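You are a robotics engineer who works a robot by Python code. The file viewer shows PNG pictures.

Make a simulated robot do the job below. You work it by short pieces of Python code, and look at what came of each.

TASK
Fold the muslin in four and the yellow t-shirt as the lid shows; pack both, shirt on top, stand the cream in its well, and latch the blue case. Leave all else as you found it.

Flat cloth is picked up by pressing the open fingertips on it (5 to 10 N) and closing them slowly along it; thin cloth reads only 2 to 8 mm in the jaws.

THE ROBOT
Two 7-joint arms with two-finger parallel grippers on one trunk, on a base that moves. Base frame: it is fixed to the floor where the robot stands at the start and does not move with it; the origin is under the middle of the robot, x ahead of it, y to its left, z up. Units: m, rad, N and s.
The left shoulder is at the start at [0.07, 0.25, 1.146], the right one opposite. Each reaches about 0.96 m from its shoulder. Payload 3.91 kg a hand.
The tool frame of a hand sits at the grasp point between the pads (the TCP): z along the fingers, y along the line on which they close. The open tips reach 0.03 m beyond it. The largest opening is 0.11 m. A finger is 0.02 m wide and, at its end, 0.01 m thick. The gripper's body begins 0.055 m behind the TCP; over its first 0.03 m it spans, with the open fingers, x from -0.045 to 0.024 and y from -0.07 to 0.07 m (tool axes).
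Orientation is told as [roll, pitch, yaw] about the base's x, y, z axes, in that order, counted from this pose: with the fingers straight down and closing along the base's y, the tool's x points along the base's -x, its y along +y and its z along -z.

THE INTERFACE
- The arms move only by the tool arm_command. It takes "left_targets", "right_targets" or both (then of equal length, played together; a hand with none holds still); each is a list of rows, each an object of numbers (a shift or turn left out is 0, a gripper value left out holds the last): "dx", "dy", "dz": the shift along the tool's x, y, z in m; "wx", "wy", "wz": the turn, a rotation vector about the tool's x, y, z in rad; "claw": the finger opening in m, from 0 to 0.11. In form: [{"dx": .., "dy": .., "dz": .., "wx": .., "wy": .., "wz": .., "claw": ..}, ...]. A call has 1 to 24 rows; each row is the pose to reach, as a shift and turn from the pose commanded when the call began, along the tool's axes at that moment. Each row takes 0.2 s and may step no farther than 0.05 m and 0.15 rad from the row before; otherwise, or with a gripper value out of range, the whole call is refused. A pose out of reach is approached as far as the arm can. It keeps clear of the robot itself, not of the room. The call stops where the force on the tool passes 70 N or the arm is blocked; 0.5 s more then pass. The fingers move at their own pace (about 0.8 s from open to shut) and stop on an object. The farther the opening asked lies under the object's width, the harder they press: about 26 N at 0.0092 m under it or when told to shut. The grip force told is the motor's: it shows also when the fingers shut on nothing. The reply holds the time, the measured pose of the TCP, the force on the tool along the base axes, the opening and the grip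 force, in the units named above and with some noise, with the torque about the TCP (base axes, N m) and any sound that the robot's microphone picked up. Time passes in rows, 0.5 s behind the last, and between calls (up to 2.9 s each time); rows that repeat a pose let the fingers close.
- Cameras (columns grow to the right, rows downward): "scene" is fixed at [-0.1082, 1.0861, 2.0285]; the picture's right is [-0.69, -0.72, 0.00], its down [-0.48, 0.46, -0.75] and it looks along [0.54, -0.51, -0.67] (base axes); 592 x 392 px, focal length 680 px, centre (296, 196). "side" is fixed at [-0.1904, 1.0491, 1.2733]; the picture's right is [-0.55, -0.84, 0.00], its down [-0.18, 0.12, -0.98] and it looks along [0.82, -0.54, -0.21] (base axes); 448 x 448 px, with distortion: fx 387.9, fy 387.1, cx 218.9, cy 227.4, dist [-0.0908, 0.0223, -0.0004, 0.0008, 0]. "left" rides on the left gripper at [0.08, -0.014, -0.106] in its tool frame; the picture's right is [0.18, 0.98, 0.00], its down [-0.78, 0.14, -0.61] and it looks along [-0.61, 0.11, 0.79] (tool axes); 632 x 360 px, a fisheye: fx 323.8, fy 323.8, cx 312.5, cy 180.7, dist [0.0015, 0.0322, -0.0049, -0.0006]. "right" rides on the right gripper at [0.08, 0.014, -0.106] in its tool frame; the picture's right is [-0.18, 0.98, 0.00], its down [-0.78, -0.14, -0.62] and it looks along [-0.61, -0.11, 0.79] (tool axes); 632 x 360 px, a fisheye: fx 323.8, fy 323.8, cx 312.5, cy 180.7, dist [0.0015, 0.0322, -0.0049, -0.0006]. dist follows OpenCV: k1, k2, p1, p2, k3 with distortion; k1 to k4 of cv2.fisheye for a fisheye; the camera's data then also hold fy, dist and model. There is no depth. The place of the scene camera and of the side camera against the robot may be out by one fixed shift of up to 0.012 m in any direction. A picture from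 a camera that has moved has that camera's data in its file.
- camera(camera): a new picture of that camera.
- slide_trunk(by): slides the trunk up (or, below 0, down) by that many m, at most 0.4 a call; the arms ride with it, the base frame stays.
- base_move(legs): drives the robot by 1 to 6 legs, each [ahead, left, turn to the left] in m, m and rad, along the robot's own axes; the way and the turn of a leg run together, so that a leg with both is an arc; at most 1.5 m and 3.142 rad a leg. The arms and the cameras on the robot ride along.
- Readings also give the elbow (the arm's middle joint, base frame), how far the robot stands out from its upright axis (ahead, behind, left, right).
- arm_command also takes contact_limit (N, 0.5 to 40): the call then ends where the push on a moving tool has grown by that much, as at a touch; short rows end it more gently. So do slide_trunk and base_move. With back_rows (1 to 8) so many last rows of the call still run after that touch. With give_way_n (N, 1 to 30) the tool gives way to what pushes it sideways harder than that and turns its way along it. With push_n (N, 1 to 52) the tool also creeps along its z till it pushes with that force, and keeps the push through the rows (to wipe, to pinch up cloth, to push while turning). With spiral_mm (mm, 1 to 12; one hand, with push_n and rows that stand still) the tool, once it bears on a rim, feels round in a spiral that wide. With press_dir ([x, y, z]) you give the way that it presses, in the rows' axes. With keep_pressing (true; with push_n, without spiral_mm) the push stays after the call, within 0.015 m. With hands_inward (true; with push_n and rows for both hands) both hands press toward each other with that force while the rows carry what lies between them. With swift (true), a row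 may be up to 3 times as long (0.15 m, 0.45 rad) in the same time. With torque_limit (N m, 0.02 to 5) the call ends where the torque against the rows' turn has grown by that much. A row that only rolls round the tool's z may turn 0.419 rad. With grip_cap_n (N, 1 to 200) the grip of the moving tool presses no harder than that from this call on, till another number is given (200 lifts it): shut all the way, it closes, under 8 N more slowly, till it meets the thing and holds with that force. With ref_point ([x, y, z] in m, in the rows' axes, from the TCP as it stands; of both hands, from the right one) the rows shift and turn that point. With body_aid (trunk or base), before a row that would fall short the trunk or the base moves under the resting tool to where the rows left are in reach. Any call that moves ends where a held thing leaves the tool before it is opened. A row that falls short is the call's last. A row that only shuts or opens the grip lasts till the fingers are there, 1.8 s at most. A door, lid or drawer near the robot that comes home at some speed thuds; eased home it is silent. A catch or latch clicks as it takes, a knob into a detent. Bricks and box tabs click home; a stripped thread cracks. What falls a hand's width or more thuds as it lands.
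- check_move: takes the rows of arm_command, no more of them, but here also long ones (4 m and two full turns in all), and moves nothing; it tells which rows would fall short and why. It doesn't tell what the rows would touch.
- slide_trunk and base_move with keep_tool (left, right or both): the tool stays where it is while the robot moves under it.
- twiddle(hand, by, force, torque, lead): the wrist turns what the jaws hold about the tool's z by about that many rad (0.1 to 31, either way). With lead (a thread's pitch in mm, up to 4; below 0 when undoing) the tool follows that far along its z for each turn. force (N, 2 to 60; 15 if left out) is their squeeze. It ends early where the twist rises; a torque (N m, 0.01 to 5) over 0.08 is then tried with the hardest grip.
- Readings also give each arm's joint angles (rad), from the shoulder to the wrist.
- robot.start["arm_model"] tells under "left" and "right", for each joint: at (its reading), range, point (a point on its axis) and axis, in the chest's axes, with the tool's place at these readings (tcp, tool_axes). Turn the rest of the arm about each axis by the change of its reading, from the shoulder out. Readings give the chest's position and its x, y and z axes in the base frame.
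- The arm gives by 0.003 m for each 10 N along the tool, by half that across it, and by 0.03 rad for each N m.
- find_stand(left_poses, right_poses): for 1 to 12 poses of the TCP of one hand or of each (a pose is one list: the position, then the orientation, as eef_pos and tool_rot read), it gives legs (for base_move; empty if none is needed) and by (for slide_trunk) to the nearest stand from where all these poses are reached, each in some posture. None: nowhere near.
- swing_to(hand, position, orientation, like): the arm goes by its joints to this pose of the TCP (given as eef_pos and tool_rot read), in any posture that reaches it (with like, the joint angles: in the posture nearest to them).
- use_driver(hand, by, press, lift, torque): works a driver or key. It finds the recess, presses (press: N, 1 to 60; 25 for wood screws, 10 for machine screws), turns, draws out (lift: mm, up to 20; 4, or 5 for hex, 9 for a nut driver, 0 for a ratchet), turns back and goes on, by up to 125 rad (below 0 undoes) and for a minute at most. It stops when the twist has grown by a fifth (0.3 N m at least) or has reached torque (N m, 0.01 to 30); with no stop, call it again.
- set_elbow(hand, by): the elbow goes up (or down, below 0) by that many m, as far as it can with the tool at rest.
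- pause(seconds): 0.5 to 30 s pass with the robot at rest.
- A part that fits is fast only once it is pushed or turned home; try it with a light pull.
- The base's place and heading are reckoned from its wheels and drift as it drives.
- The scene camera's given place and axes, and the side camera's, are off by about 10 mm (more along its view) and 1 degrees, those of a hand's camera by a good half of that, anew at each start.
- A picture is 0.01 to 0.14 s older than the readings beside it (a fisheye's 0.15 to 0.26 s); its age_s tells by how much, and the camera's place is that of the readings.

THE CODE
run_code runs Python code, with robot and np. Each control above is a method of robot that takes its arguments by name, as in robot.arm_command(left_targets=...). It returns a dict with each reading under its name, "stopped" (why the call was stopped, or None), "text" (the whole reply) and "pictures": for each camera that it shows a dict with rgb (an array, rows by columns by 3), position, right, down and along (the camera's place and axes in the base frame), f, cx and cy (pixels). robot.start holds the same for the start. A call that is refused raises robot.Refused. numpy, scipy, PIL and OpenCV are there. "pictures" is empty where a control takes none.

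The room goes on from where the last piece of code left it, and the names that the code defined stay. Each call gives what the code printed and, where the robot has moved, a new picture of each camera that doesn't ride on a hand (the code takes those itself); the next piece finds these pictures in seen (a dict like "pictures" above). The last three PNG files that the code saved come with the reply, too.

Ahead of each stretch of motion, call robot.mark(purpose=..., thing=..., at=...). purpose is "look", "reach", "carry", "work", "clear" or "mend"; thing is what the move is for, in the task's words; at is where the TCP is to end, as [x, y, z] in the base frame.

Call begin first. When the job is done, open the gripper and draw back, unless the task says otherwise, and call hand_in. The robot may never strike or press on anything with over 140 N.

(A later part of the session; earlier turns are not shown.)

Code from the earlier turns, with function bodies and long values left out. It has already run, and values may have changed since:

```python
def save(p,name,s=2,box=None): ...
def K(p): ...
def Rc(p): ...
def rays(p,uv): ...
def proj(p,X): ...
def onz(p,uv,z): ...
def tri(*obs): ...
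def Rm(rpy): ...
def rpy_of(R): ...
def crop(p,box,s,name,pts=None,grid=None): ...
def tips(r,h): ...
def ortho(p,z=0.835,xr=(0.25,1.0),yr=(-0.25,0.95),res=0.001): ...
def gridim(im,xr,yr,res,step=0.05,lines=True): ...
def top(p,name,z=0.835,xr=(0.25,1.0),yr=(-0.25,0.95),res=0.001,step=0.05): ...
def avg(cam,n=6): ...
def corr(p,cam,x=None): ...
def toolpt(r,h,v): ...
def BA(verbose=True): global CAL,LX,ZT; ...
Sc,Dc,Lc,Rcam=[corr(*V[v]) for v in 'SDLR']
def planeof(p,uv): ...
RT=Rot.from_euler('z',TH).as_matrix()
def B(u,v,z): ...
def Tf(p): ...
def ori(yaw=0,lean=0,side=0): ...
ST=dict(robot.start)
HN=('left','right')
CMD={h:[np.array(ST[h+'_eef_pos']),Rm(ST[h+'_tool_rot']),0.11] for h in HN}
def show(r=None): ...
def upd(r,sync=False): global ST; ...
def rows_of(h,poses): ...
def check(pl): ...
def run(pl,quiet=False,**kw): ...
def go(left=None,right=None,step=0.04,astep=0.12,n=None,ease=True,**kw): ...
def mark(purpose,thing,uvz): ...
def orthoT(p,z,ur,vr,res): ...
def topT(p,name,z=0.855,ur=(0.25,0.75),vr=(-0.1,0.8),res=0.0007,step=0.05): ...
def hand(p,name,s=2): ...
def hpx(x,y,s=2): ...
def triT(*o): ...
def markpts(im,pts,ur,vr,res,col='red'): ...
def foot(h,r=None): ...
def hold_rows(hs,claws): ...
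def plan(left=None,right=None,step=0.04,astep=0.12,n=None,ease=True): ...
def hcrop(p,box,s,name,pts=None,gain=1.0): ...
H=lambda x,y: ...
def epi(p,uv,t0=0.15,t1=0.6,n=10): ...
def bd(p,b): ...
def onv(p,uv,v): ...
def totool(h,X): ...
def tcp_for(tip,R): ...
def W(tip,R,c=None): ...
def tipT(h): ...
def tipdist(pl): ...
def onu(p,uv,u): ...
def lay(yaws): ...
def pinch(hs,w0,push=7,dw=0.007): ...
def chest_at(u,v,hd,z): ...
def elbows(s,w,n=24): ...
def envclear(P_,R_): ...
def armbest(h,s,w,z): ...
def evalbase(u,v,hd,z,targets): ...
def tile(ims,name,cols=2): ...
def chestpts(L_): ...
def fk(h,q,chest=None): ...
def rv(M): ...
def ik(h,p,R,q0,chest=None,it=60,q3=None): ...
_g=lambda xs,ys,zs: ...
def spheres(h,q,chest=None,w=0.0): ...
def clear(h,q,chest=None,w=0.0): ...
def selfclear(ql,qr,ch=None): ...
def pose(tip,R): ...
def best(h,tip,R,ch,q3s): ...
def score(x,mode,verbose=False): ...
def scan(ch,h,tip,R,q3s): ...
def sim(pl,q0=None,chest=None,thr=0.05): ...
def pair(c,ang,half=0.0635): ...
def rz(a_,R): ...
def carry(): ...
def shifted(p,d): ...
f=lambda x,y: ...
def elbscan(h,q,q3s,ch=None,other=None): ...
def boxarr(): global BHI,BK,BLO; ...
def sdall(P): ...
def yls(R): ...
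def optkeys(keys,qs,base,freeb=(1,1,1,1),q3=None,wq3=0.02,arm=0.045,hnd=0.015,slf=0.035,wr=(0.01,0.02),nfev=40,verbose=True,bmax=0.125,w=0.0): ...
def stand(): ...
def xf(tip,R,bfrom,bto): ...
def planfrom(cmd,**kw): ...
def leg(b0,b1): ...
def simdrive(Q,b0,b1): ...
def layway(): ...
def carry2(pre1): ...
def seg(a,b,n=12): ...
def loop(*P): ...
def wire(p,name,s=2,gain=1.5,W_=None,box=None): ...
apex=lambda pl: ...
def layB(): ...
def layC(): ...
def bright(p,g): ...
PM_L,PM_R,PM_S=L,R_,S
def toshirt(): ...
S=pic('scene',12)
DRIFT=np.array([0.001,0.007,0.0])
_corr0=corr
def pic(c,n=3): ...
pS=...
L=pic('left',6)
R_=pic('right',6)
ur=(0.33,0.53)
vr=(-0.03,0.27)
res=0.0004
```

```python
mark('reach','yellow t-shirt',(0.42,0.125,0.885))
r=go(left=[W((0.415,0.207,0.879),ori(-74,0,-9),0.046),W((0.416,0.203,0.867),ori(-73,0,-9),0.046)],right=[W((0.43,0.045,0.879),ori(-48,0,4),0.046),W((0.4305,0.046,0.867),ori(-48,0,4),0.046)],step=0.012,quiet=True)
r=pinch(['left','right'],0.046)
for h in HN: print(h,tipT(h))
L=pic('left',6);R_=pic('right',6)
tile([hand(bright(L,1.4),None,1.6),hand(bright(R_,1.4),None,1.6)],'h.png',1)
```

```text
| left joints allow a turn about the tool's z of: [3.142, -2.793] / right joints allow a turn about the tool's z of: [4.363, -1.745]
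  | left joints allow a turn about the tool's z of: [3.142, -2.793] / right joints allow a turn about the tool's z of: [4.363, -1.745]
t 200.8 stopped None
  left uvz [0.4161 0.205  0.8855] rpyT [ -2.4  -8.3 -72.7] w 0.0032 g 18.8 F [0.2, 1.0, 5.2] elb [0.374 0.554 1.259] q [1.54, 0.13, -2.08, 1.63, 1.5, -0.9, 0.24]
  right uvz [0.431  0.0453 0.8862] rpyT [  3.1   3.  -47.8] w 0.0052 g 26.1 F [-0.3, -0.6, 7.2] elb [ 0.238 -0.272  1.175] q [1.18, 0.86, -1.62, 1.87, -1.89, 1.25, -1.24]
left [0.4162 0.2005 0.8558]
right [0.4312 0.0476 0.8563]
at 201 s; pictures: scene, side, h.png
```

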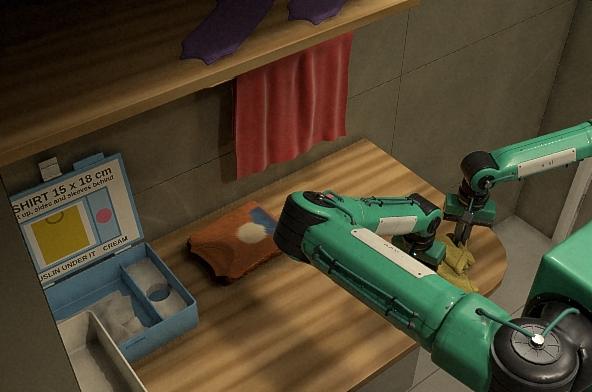

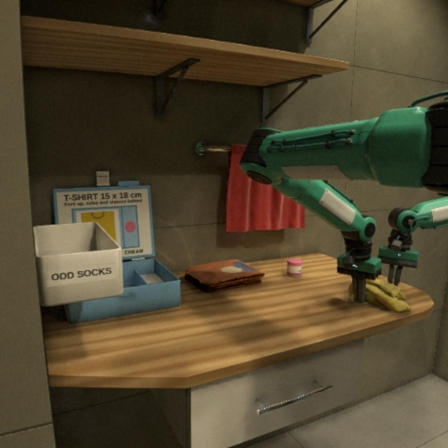

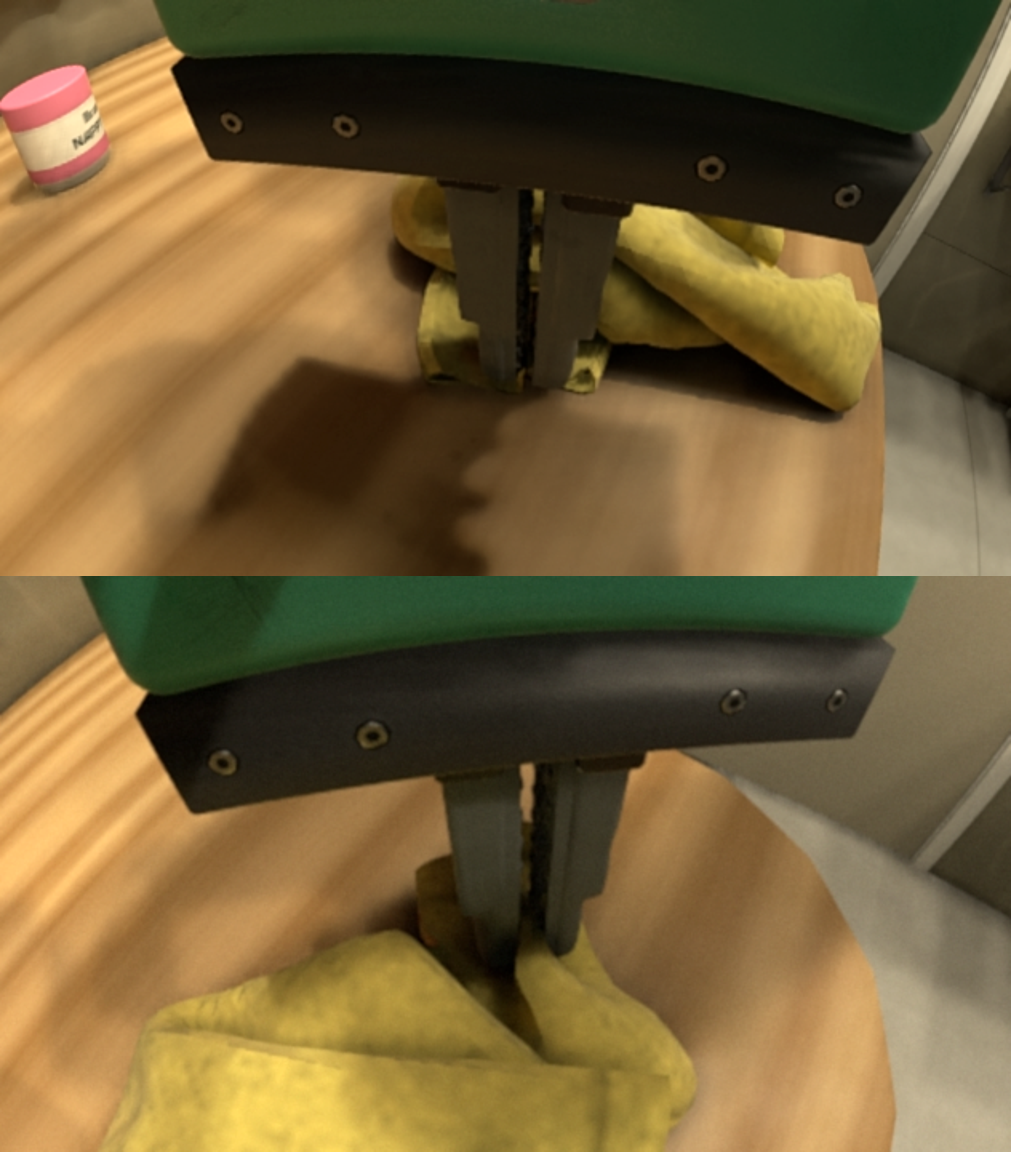

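```python
show()
print(stand(),[ (h,Tf(CMD[h][0]).round(3),CMD[h][2]) for h in HN])
L=pic('left',8);R_=pic('right',8)
print(Tf(L['position']),Tf(toolpt(ST,'left',(0.08,-0.014,-0.106))))
hcrop(L,(240,150,420,270),7,'l.png',gain=2.2)
hcrop(R_,(240,150,450,300),6,'r.png',gain=2.0)
```

```text
t 200.8 stopped None
  left uvz [0.4161 0.205  0.8855] rpyT [ -2.4  -8.3 -72.7] w 0.0032 g 18.8 F [0.2, 1.0, 5.2] elb [0.374 0.554 1.259] q [1.54, 0.13, -2.08, 1.63, 1.5, -0.9, 0.24]
  right uvz [0.431  0.0453 0.8862] rpyT [  3.1   3.  -47.8] w 0.0052 g 26.1 F [-0.3, -0.6, 7.2] elb [ 0.238 -0.272  1.175] q [1.18, 0.86, -1.62, 1.87, -1.89, 1.25, -1.24]
[-0.0875  0.2635  0.4597  1.2801] [('left', array([0.416, 0.205, 0.886]), 0), ('right', array([0.431, 0.045, 0.886]), 0)]
[0.3853 0.291  0.9761] [0.3789 0.2925 0.9793]
at 201 s; pictures: l.png, r.png
```

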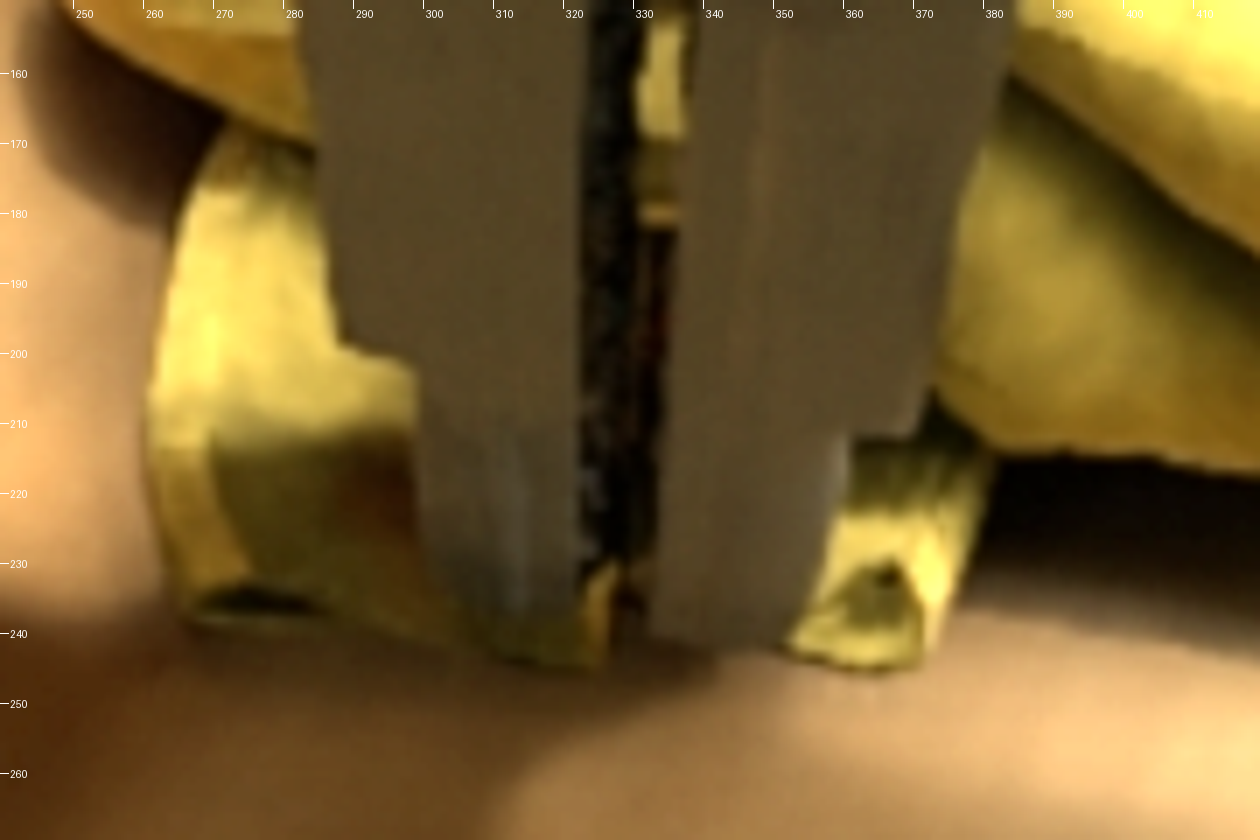

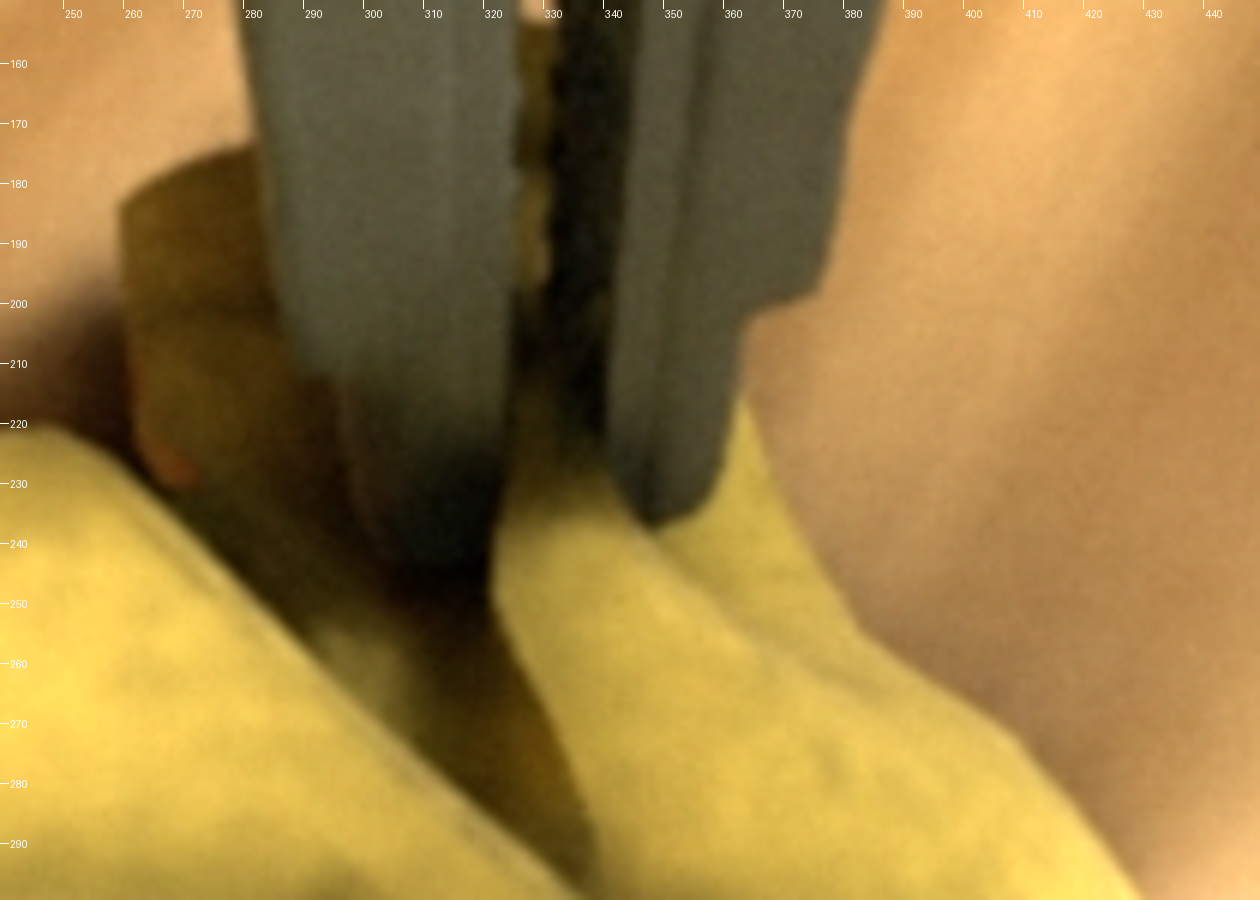

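```python
pS=plan(left=[W((0.412,0.222,0.878),ori(-76,0,-12),0),W((0.39,0.27,0.915),ori(-84,5,-18),0)],right=[W((0.427,0.042,0.878),ori(-52,0,6),0),W((0.39,0.02,0.915),ori(-72,5,12),0)],step=0.015)
print(len(pS['left']));Q2=sim(pS)
mark('work','yellow t-shirt',(0.39,0.145,0.945))
r=run(pS)
L=pic('left',6);R_=pic('right',6);S=pic('scene',6);D=pic('side',6)
tile([hand(bright(L,1.4),None,1.6),hand(bright(R_,1.4),None,1.6)],'h.png',1)
tile([crop(bright(S,1.4),(370,190,510,310),6,None),crop(bright(D,1.4),(310,230,448,330),6,None)],'s.png',2)
```

```text
8
left elbow [0.35 0.66 1.3 ] q [ 1.65  0.42 -2.1   1.97  1.32 -0.77  0.16] err 0.0002 lim {} {}
right elbow [ 0.17 -0.33  1.2 ] q [ 1.17  1.09 -1.53  2.09 -1.86  1.17 -0.85] err 0.0001 lim {} {}
  self (0.051, 'body', 'cam')
  | left joints allow a turn about the tool's z of: [3.316, -2.967] / right joints allow a turn about the tool's z of: [3.84, -2.094]
t 203.0 stopped None
  left uvz [0.3878 0.2793 0.9419] rpyT [  3.  -18.7 -84.5] w 0.0032 g 18.5 F [-0.6, -0.7, 0.0] elb [0.347 0.666 1.298] q [1.64, 0.42, -2.1, 1.98, 1.3, -0.77, 0.18]
  right uvz [0.3869 0.0135 0.9413] rpyT [  8.3   9.9 -71.3] w 0.005 g 26.3 F [0.2, 0.9, -0.1] elb [ 0.168 -0.329  1.201] q [1.16, 1.09, -1.52, 2.1, -1.87, 1.17, -0.85]
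at 205 s; pictures: scene, side, h.png, s.png
```

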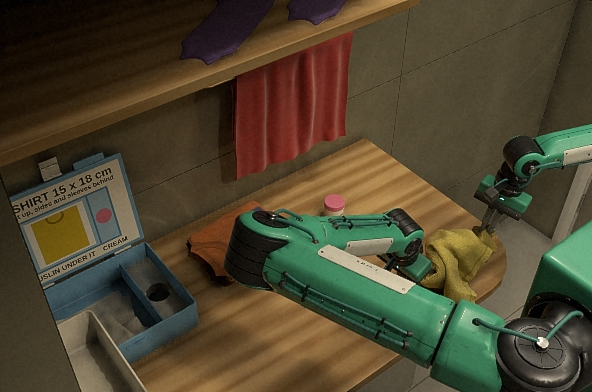

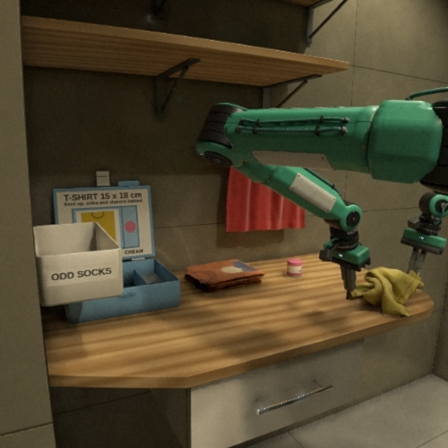

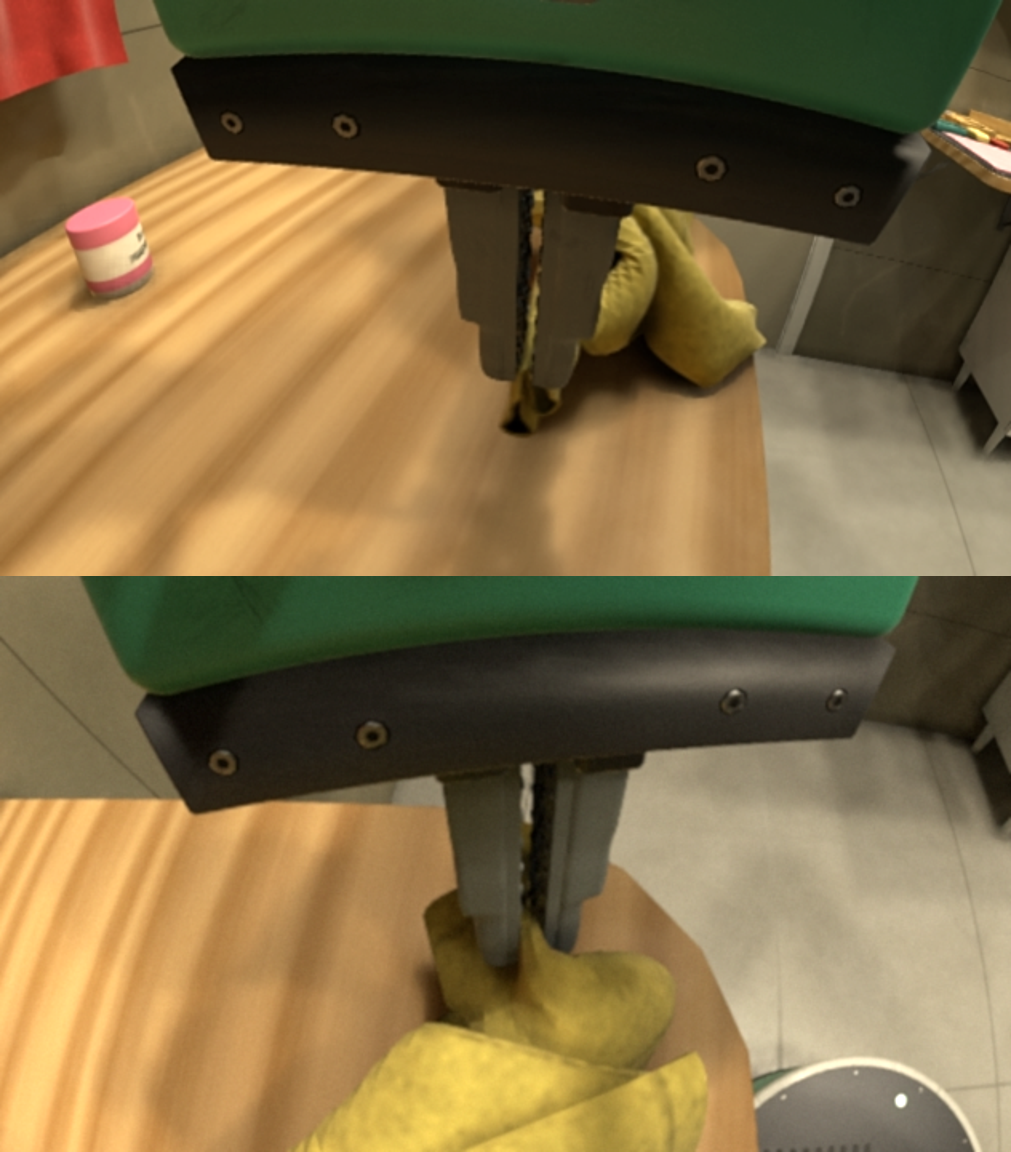

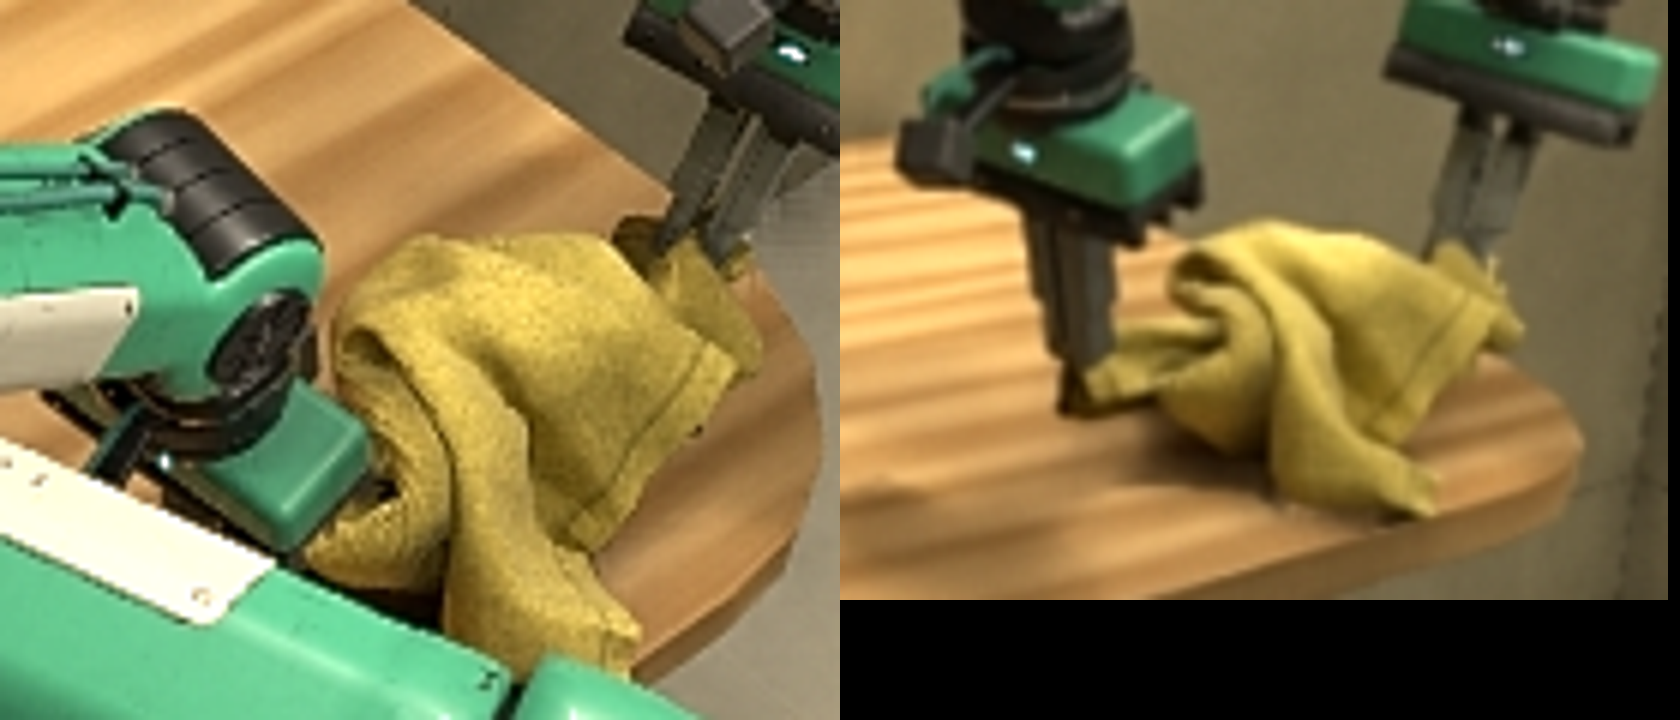

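```python
print('hem corner',triT((R_,H(703/1.6,(1056-576)/1.6)),(S,(370+735/6,190+372/6))))
pO=plan(left=[W((0.40,0.285,0.895),ori(-84,5,-18),0),W((0.405,0.295,0.885),ori(-84,5,-18),0)],right=[W((0.40,0.042,0.888),ori(-70,5,12),0),W((0.405,0.052,0.88),ori(-70,5,12),0.03)],n=5)
pW=planfrom({h:pO[h][-1] for h in HN},right=[W((0.402,0.035,0.915),ori(-55,4,20),0.036),W((0.385,0.0,0.94),ori(-20,0,42),0.04),W((0.375,-0.005,0.935),ori(0,0,52),0.04)],astep=0.13)
pS={'right':pO['right']+pW['right'],'left':pO['left']+[pO['left'][-1]]*len(pW['right'])}
print(len(pS['left']));Q2=sim(pS)
mark('mend','yellow t-shirt',(0.375,-0.03,0.955))
r=run(pS)
L=pic('left',6);R_=pic('right',6);S=pic('scene',6);D=pic('side',6)
tile([hand(bright(L,1.4),None,1.6),hand(bright(R_,1.4),None,1.6)],'h.png',1)
tile([crop(bright(S,1.4),(370,190,510,310),6,None,grid=10),crop(bright(D,1.4),(310,230,448,330),6,None,grid=10)],'s.png',2)
```

```text
hem corner (array([0.3341, 0.0527, 0.9091]), [0.0006, 0.0006])
18
right elbow [ 0.07 -0.36  1.18] q [ 0.68  1.28 -1.1   1.88 -0.97  0.92 -2.98] err 0.0059 lim {7: 0.02} {}
left elbow [0.34 0.68 1.28] q [ 1.61  0.46 -2.14  1.92  1.3  -0.72  0.09] err 0.0002 lim {} {}
  self (0.154, 'body', 'cam')
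  | left joints allow a turn about the tool's z of: [3.316, -3.142] / right joints allow a turn about the tool's z of: [6.283, 0.0]
t 209.3 stopped None
  left uvz [0.4027 0.3044 0.9109] rpyT [  3.  -18.7 -84.5] w 0.0032 g 18.6 F [-0.3, 0.2, 0.3] elb [0.34  0.683 1.28 ] q [1.6, 0.46, -2.13, 1.93, 1.29, -0.73, 0.09]
  right uvz [ 0.3745 -0.0283  0.9504] rpyT [51.9  0.3  0. ] w 0.0398 g 0.1 F [-0.3, 0.3, 0.3] elb [ 0.075 -0.364  1.191] q [0.74, 1.29, -1.18, 1.89, -0.95, 0.9, -3.02]
at 209 s; pictures: scene, side, h.png, s.png
```

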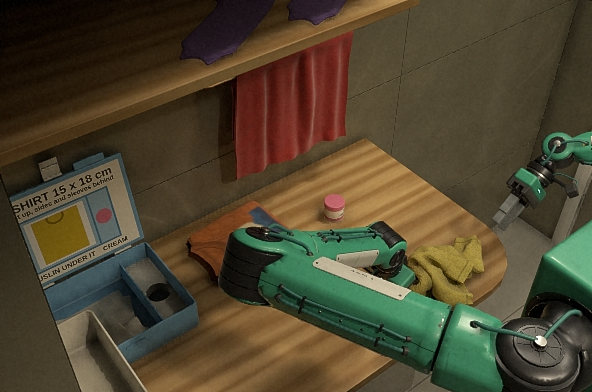

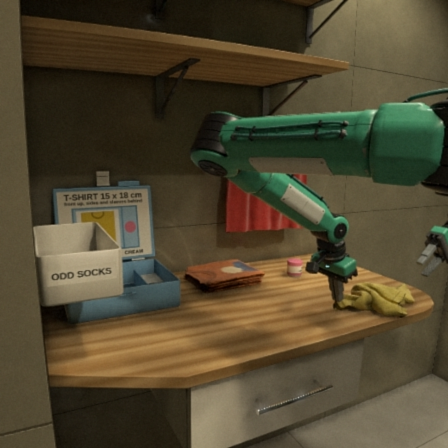

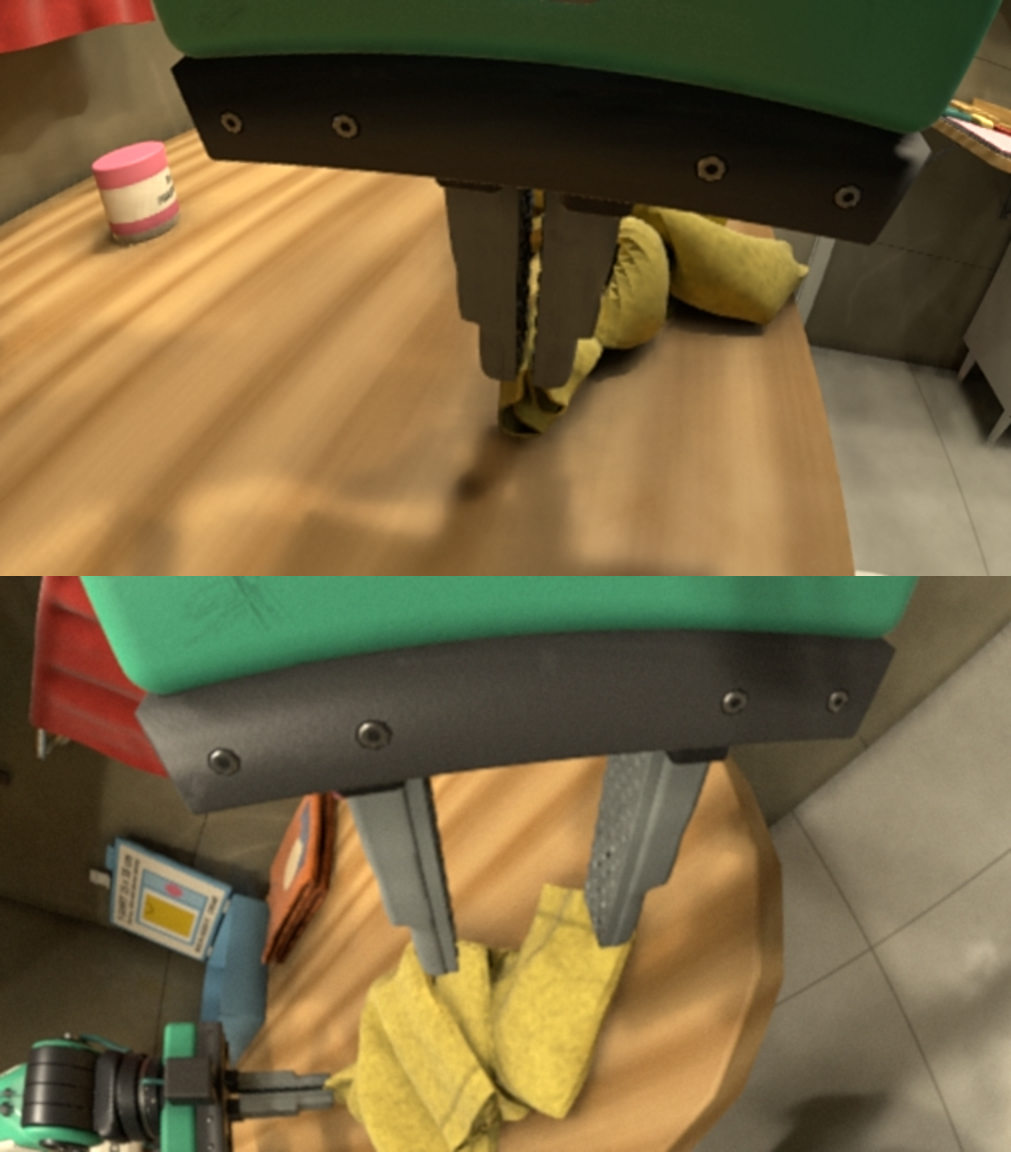

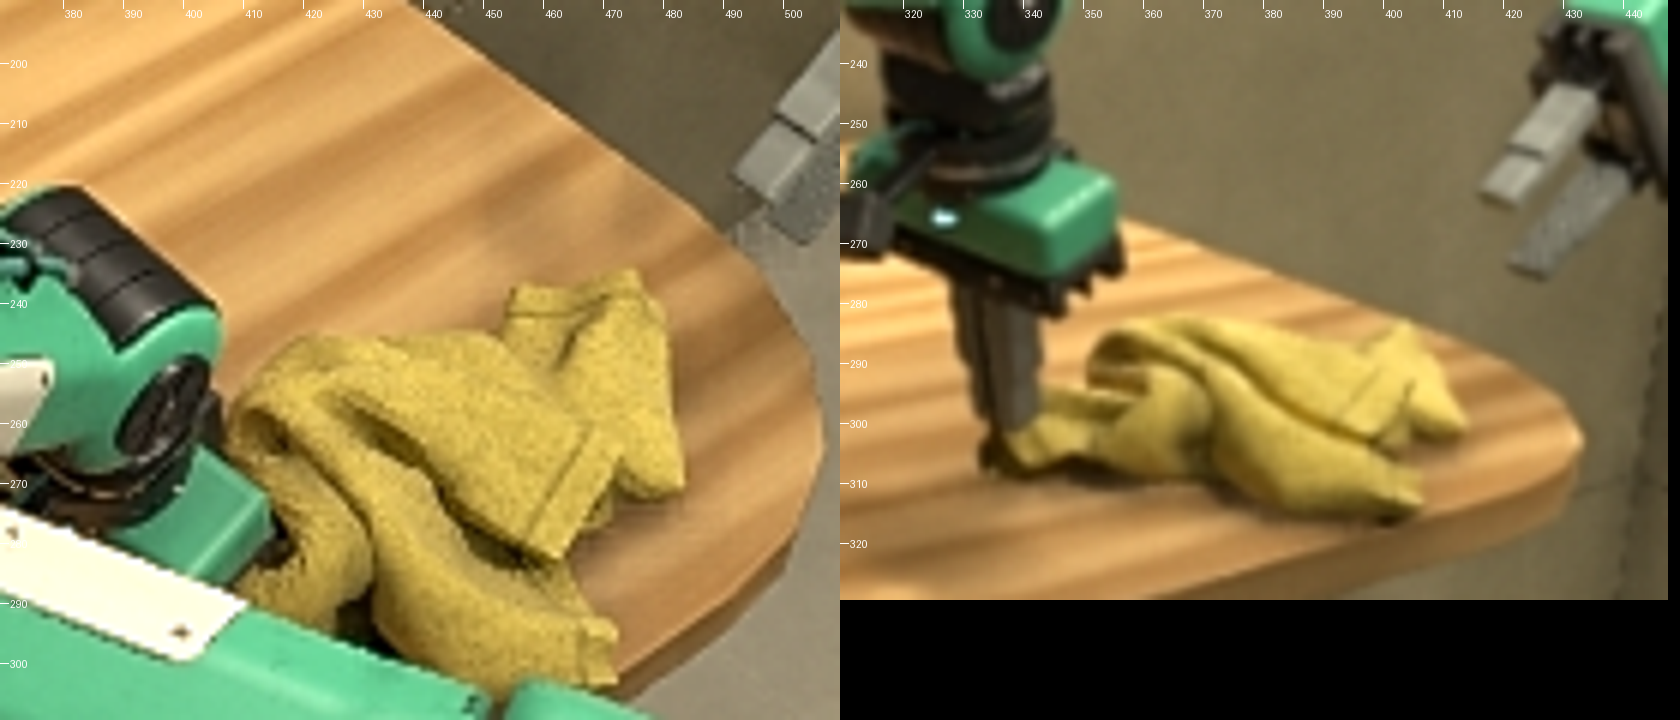

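```python
R_=pic('right',12);S=pic('scene',12);D=pic('side',12)
hcrop(R_,(200,180,410,360),6,'r.png',gain=1.3)
crop(bright(S,1.4),(425,225,495,305),13,'s.png',grid=5)
crop(bright(D,1.4),(360,275,425,320),18,'d.png',grid=5)
```

```text
at 209 s; pictures: r.png, s.png, d.png
```

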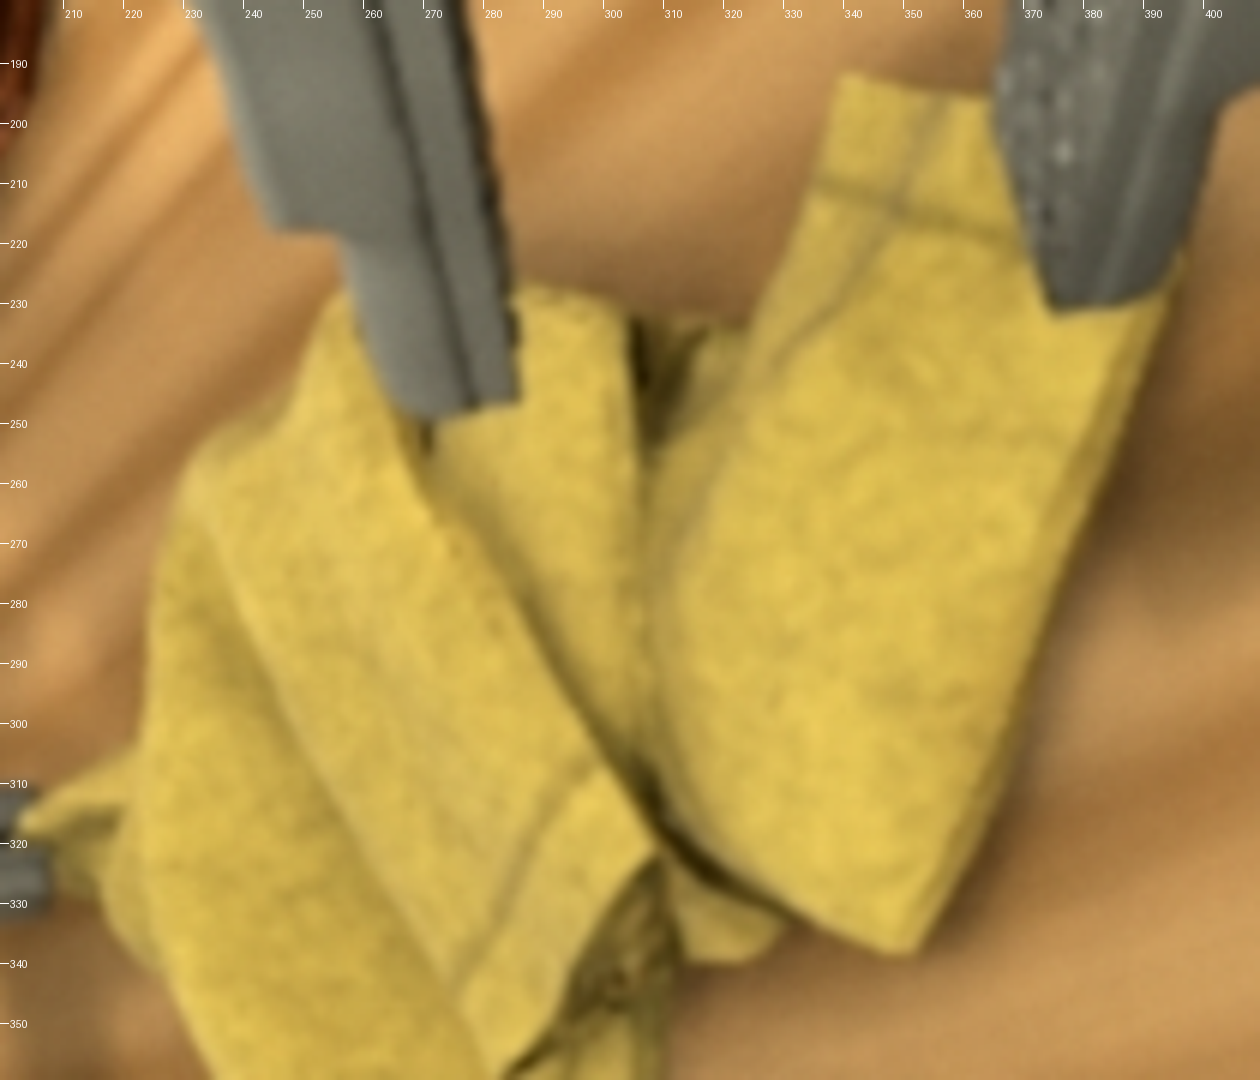

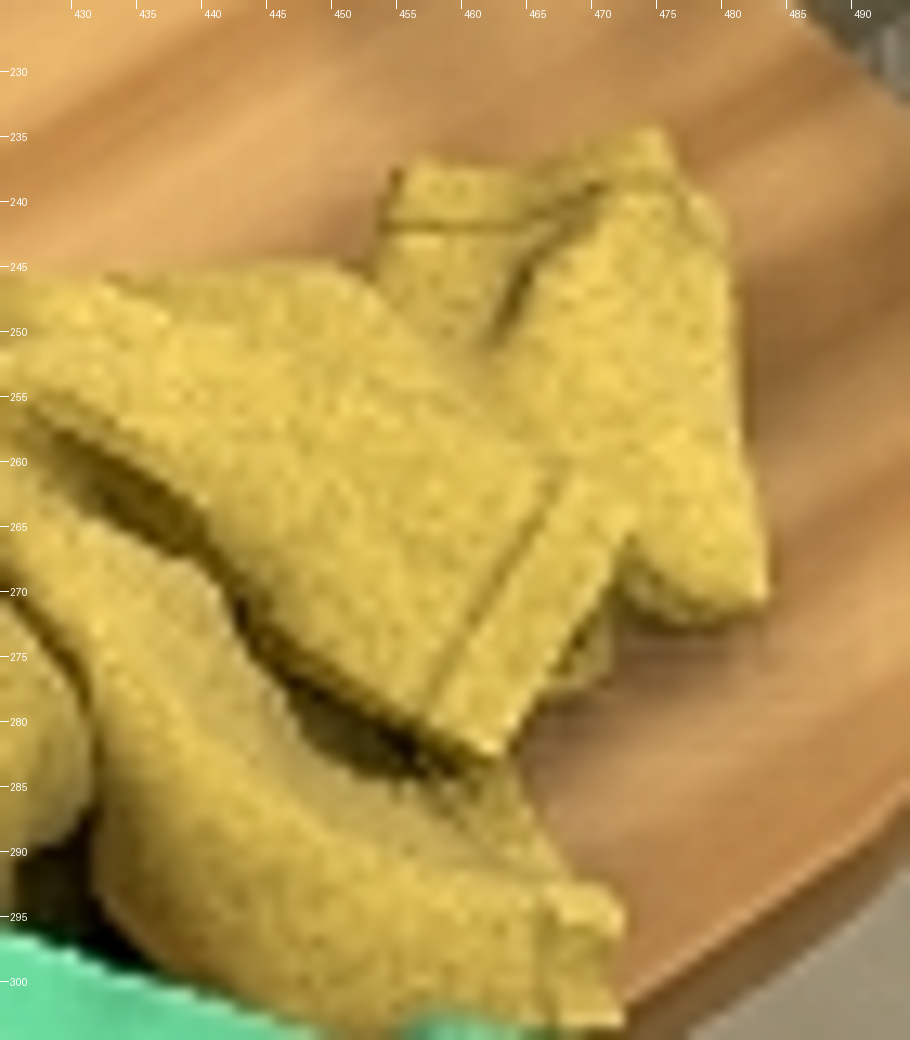

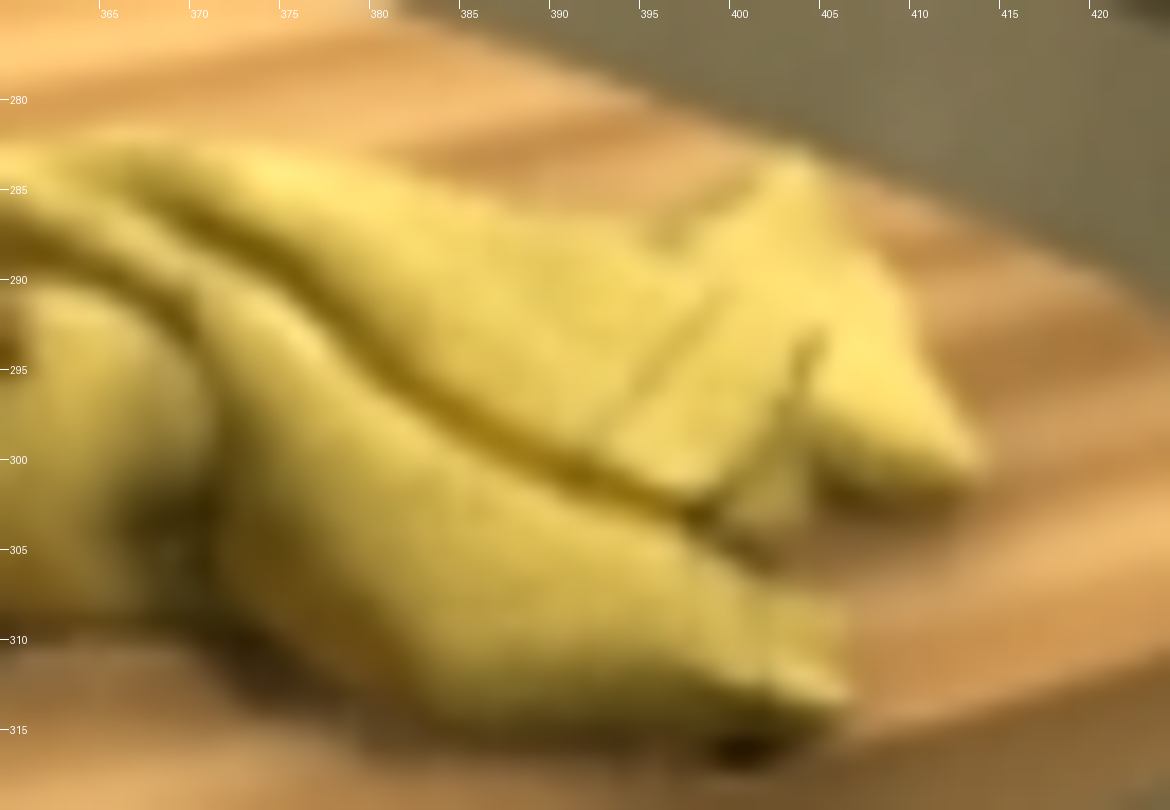

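```python
print('corner',triT((R_,H(309,321)),(S,(473.3,264.8)),(D,(405,293))))
print('stitch at side',triT((R_,H(298,306)),(S,(468,260))))
print('hem other',triT((R_,H(283,358)),(S,(463,282.5))))
print('shoulder',triT((R_,H(350,338)),(S,(483.3,270.5)),(D,(414,300.5))))
print('cuff ridge',triT((R_,H(340,191)),(S,(475,234.3))))
print('lower bit',triT((R_,H(322,340)),(S,(470,277))))
print('cam',Tf(R_['position']))
for z in (0.87,0.88,0.89): print(z,Tf(onz(R_,[H(272,262),H(305,250),H(310,290),H(320,325)],z)).round(3).tolist())
```

```text
corner (array([0.3519, 0.089 , 0.8792]), [0.0013, 0.0028, 0.0027])
stitch at side (array([0.3659, 0.0932, 0.8824]), [0.0002, 0.0002])
hem other (array([0.334 , 0.1434, 0.8694]), [0.0004, 0.0004])
shoulder (array([0.3337, 0.0698, 0.8607]), [0.0007, 0.0018, 0.0019])
cuff ridge (array([0.4142, 0.018 , 0.8884]), [0.0059, 0.0059])
lower bit (array([0.3418, 0.1065, 0.8545]), [0.0001, 0.0001])
cam [ 0.2995 -0.0973  1.0274]
0.87 [[0.425, 0.139, 0.87], [0.413, 0.088, 0.87], [0.379, 0.091, 0.87], [0.349, 0.087, 0.87]]
0.88 [[0.417, 0.124, 0.88], [0.406, 0.076, 0.88], [0.374, 0.079, 0.88], [0.346, 0.075, 0.88]]
0.89 [[0.409, 0.109, 0.89], [0.399, 0.065, 0.89], [0.369, 0.067, 0.89], [0.343, 0.064, 0.89]]
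at 209 s; pictures: none, as the robot has not moved
```

```python
pS=plan(right=[W((0.364,0.06,0.905),ori(0,0,47),0.035),W((0.362,0.092,0.883),ori(0,0,46),0.034),W((0.362,0.101,0.879),ori(0,0,46),0.034),W((0.362,0.112,0.88),ori(0,0,46),0.034)],step=0.016)
print(len(pS['right']));Q2=sim(pS);check(pS)
mark('reach','yellow t-shirt',(0.362,0.09,0.90))
r=run(pS)
print(tipT('right'))
R_=pic('right',8);S=pic('scene',8);D=pic('side',8)
hcrop(R_,(200,130,440,340),5,'r.png',gain=1.5)
tile([crop(bright(S,1.4),(425,225,505,305),10,None,grid=10),crop(bright(D,1.4),(360,260,430,320),12,None,grid=10)],'s.png',2)
```

```text
10
right elbow [ 0.14 -0.32  1.13] q [ 0.8   1.06 -1.33  1.97 -1.41  0.74 -2.57] err 0.0002 lim {7: 0.02} {}
  self (0.177, 'body', 'body')
check: every row is in reach
  | right joints allow a turn about the tool's z of: [5.585, -0.349]
t 211.8 stopped None
  left uvz [0.4028 0.3048 0.9109] rpyT [  3.  -18.7 -84.5] w 0.0032 g 18.5 F [-0.3, 0.3, 0.2] elb [0.34  0.682 1.28 ] q [1.6, 0.46, -2.13, 1.93, 1.29, -0.73, 0.09]
  right uvz [0.3613 0.0907 0.8982] rpyT [45.8  0.4  0.1] w 0.0338 g 0.0 F [-0.6, 0.0, 0.1] elb [ 0.135 -0.323  1.133] q [0.78, 1.06, -1.31, 1.98, -1.43, 0.75, -2.56]
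[0.3611 0.1122 0.8773]
at 212 s; pictures: scene, side, r.png, s.png
```

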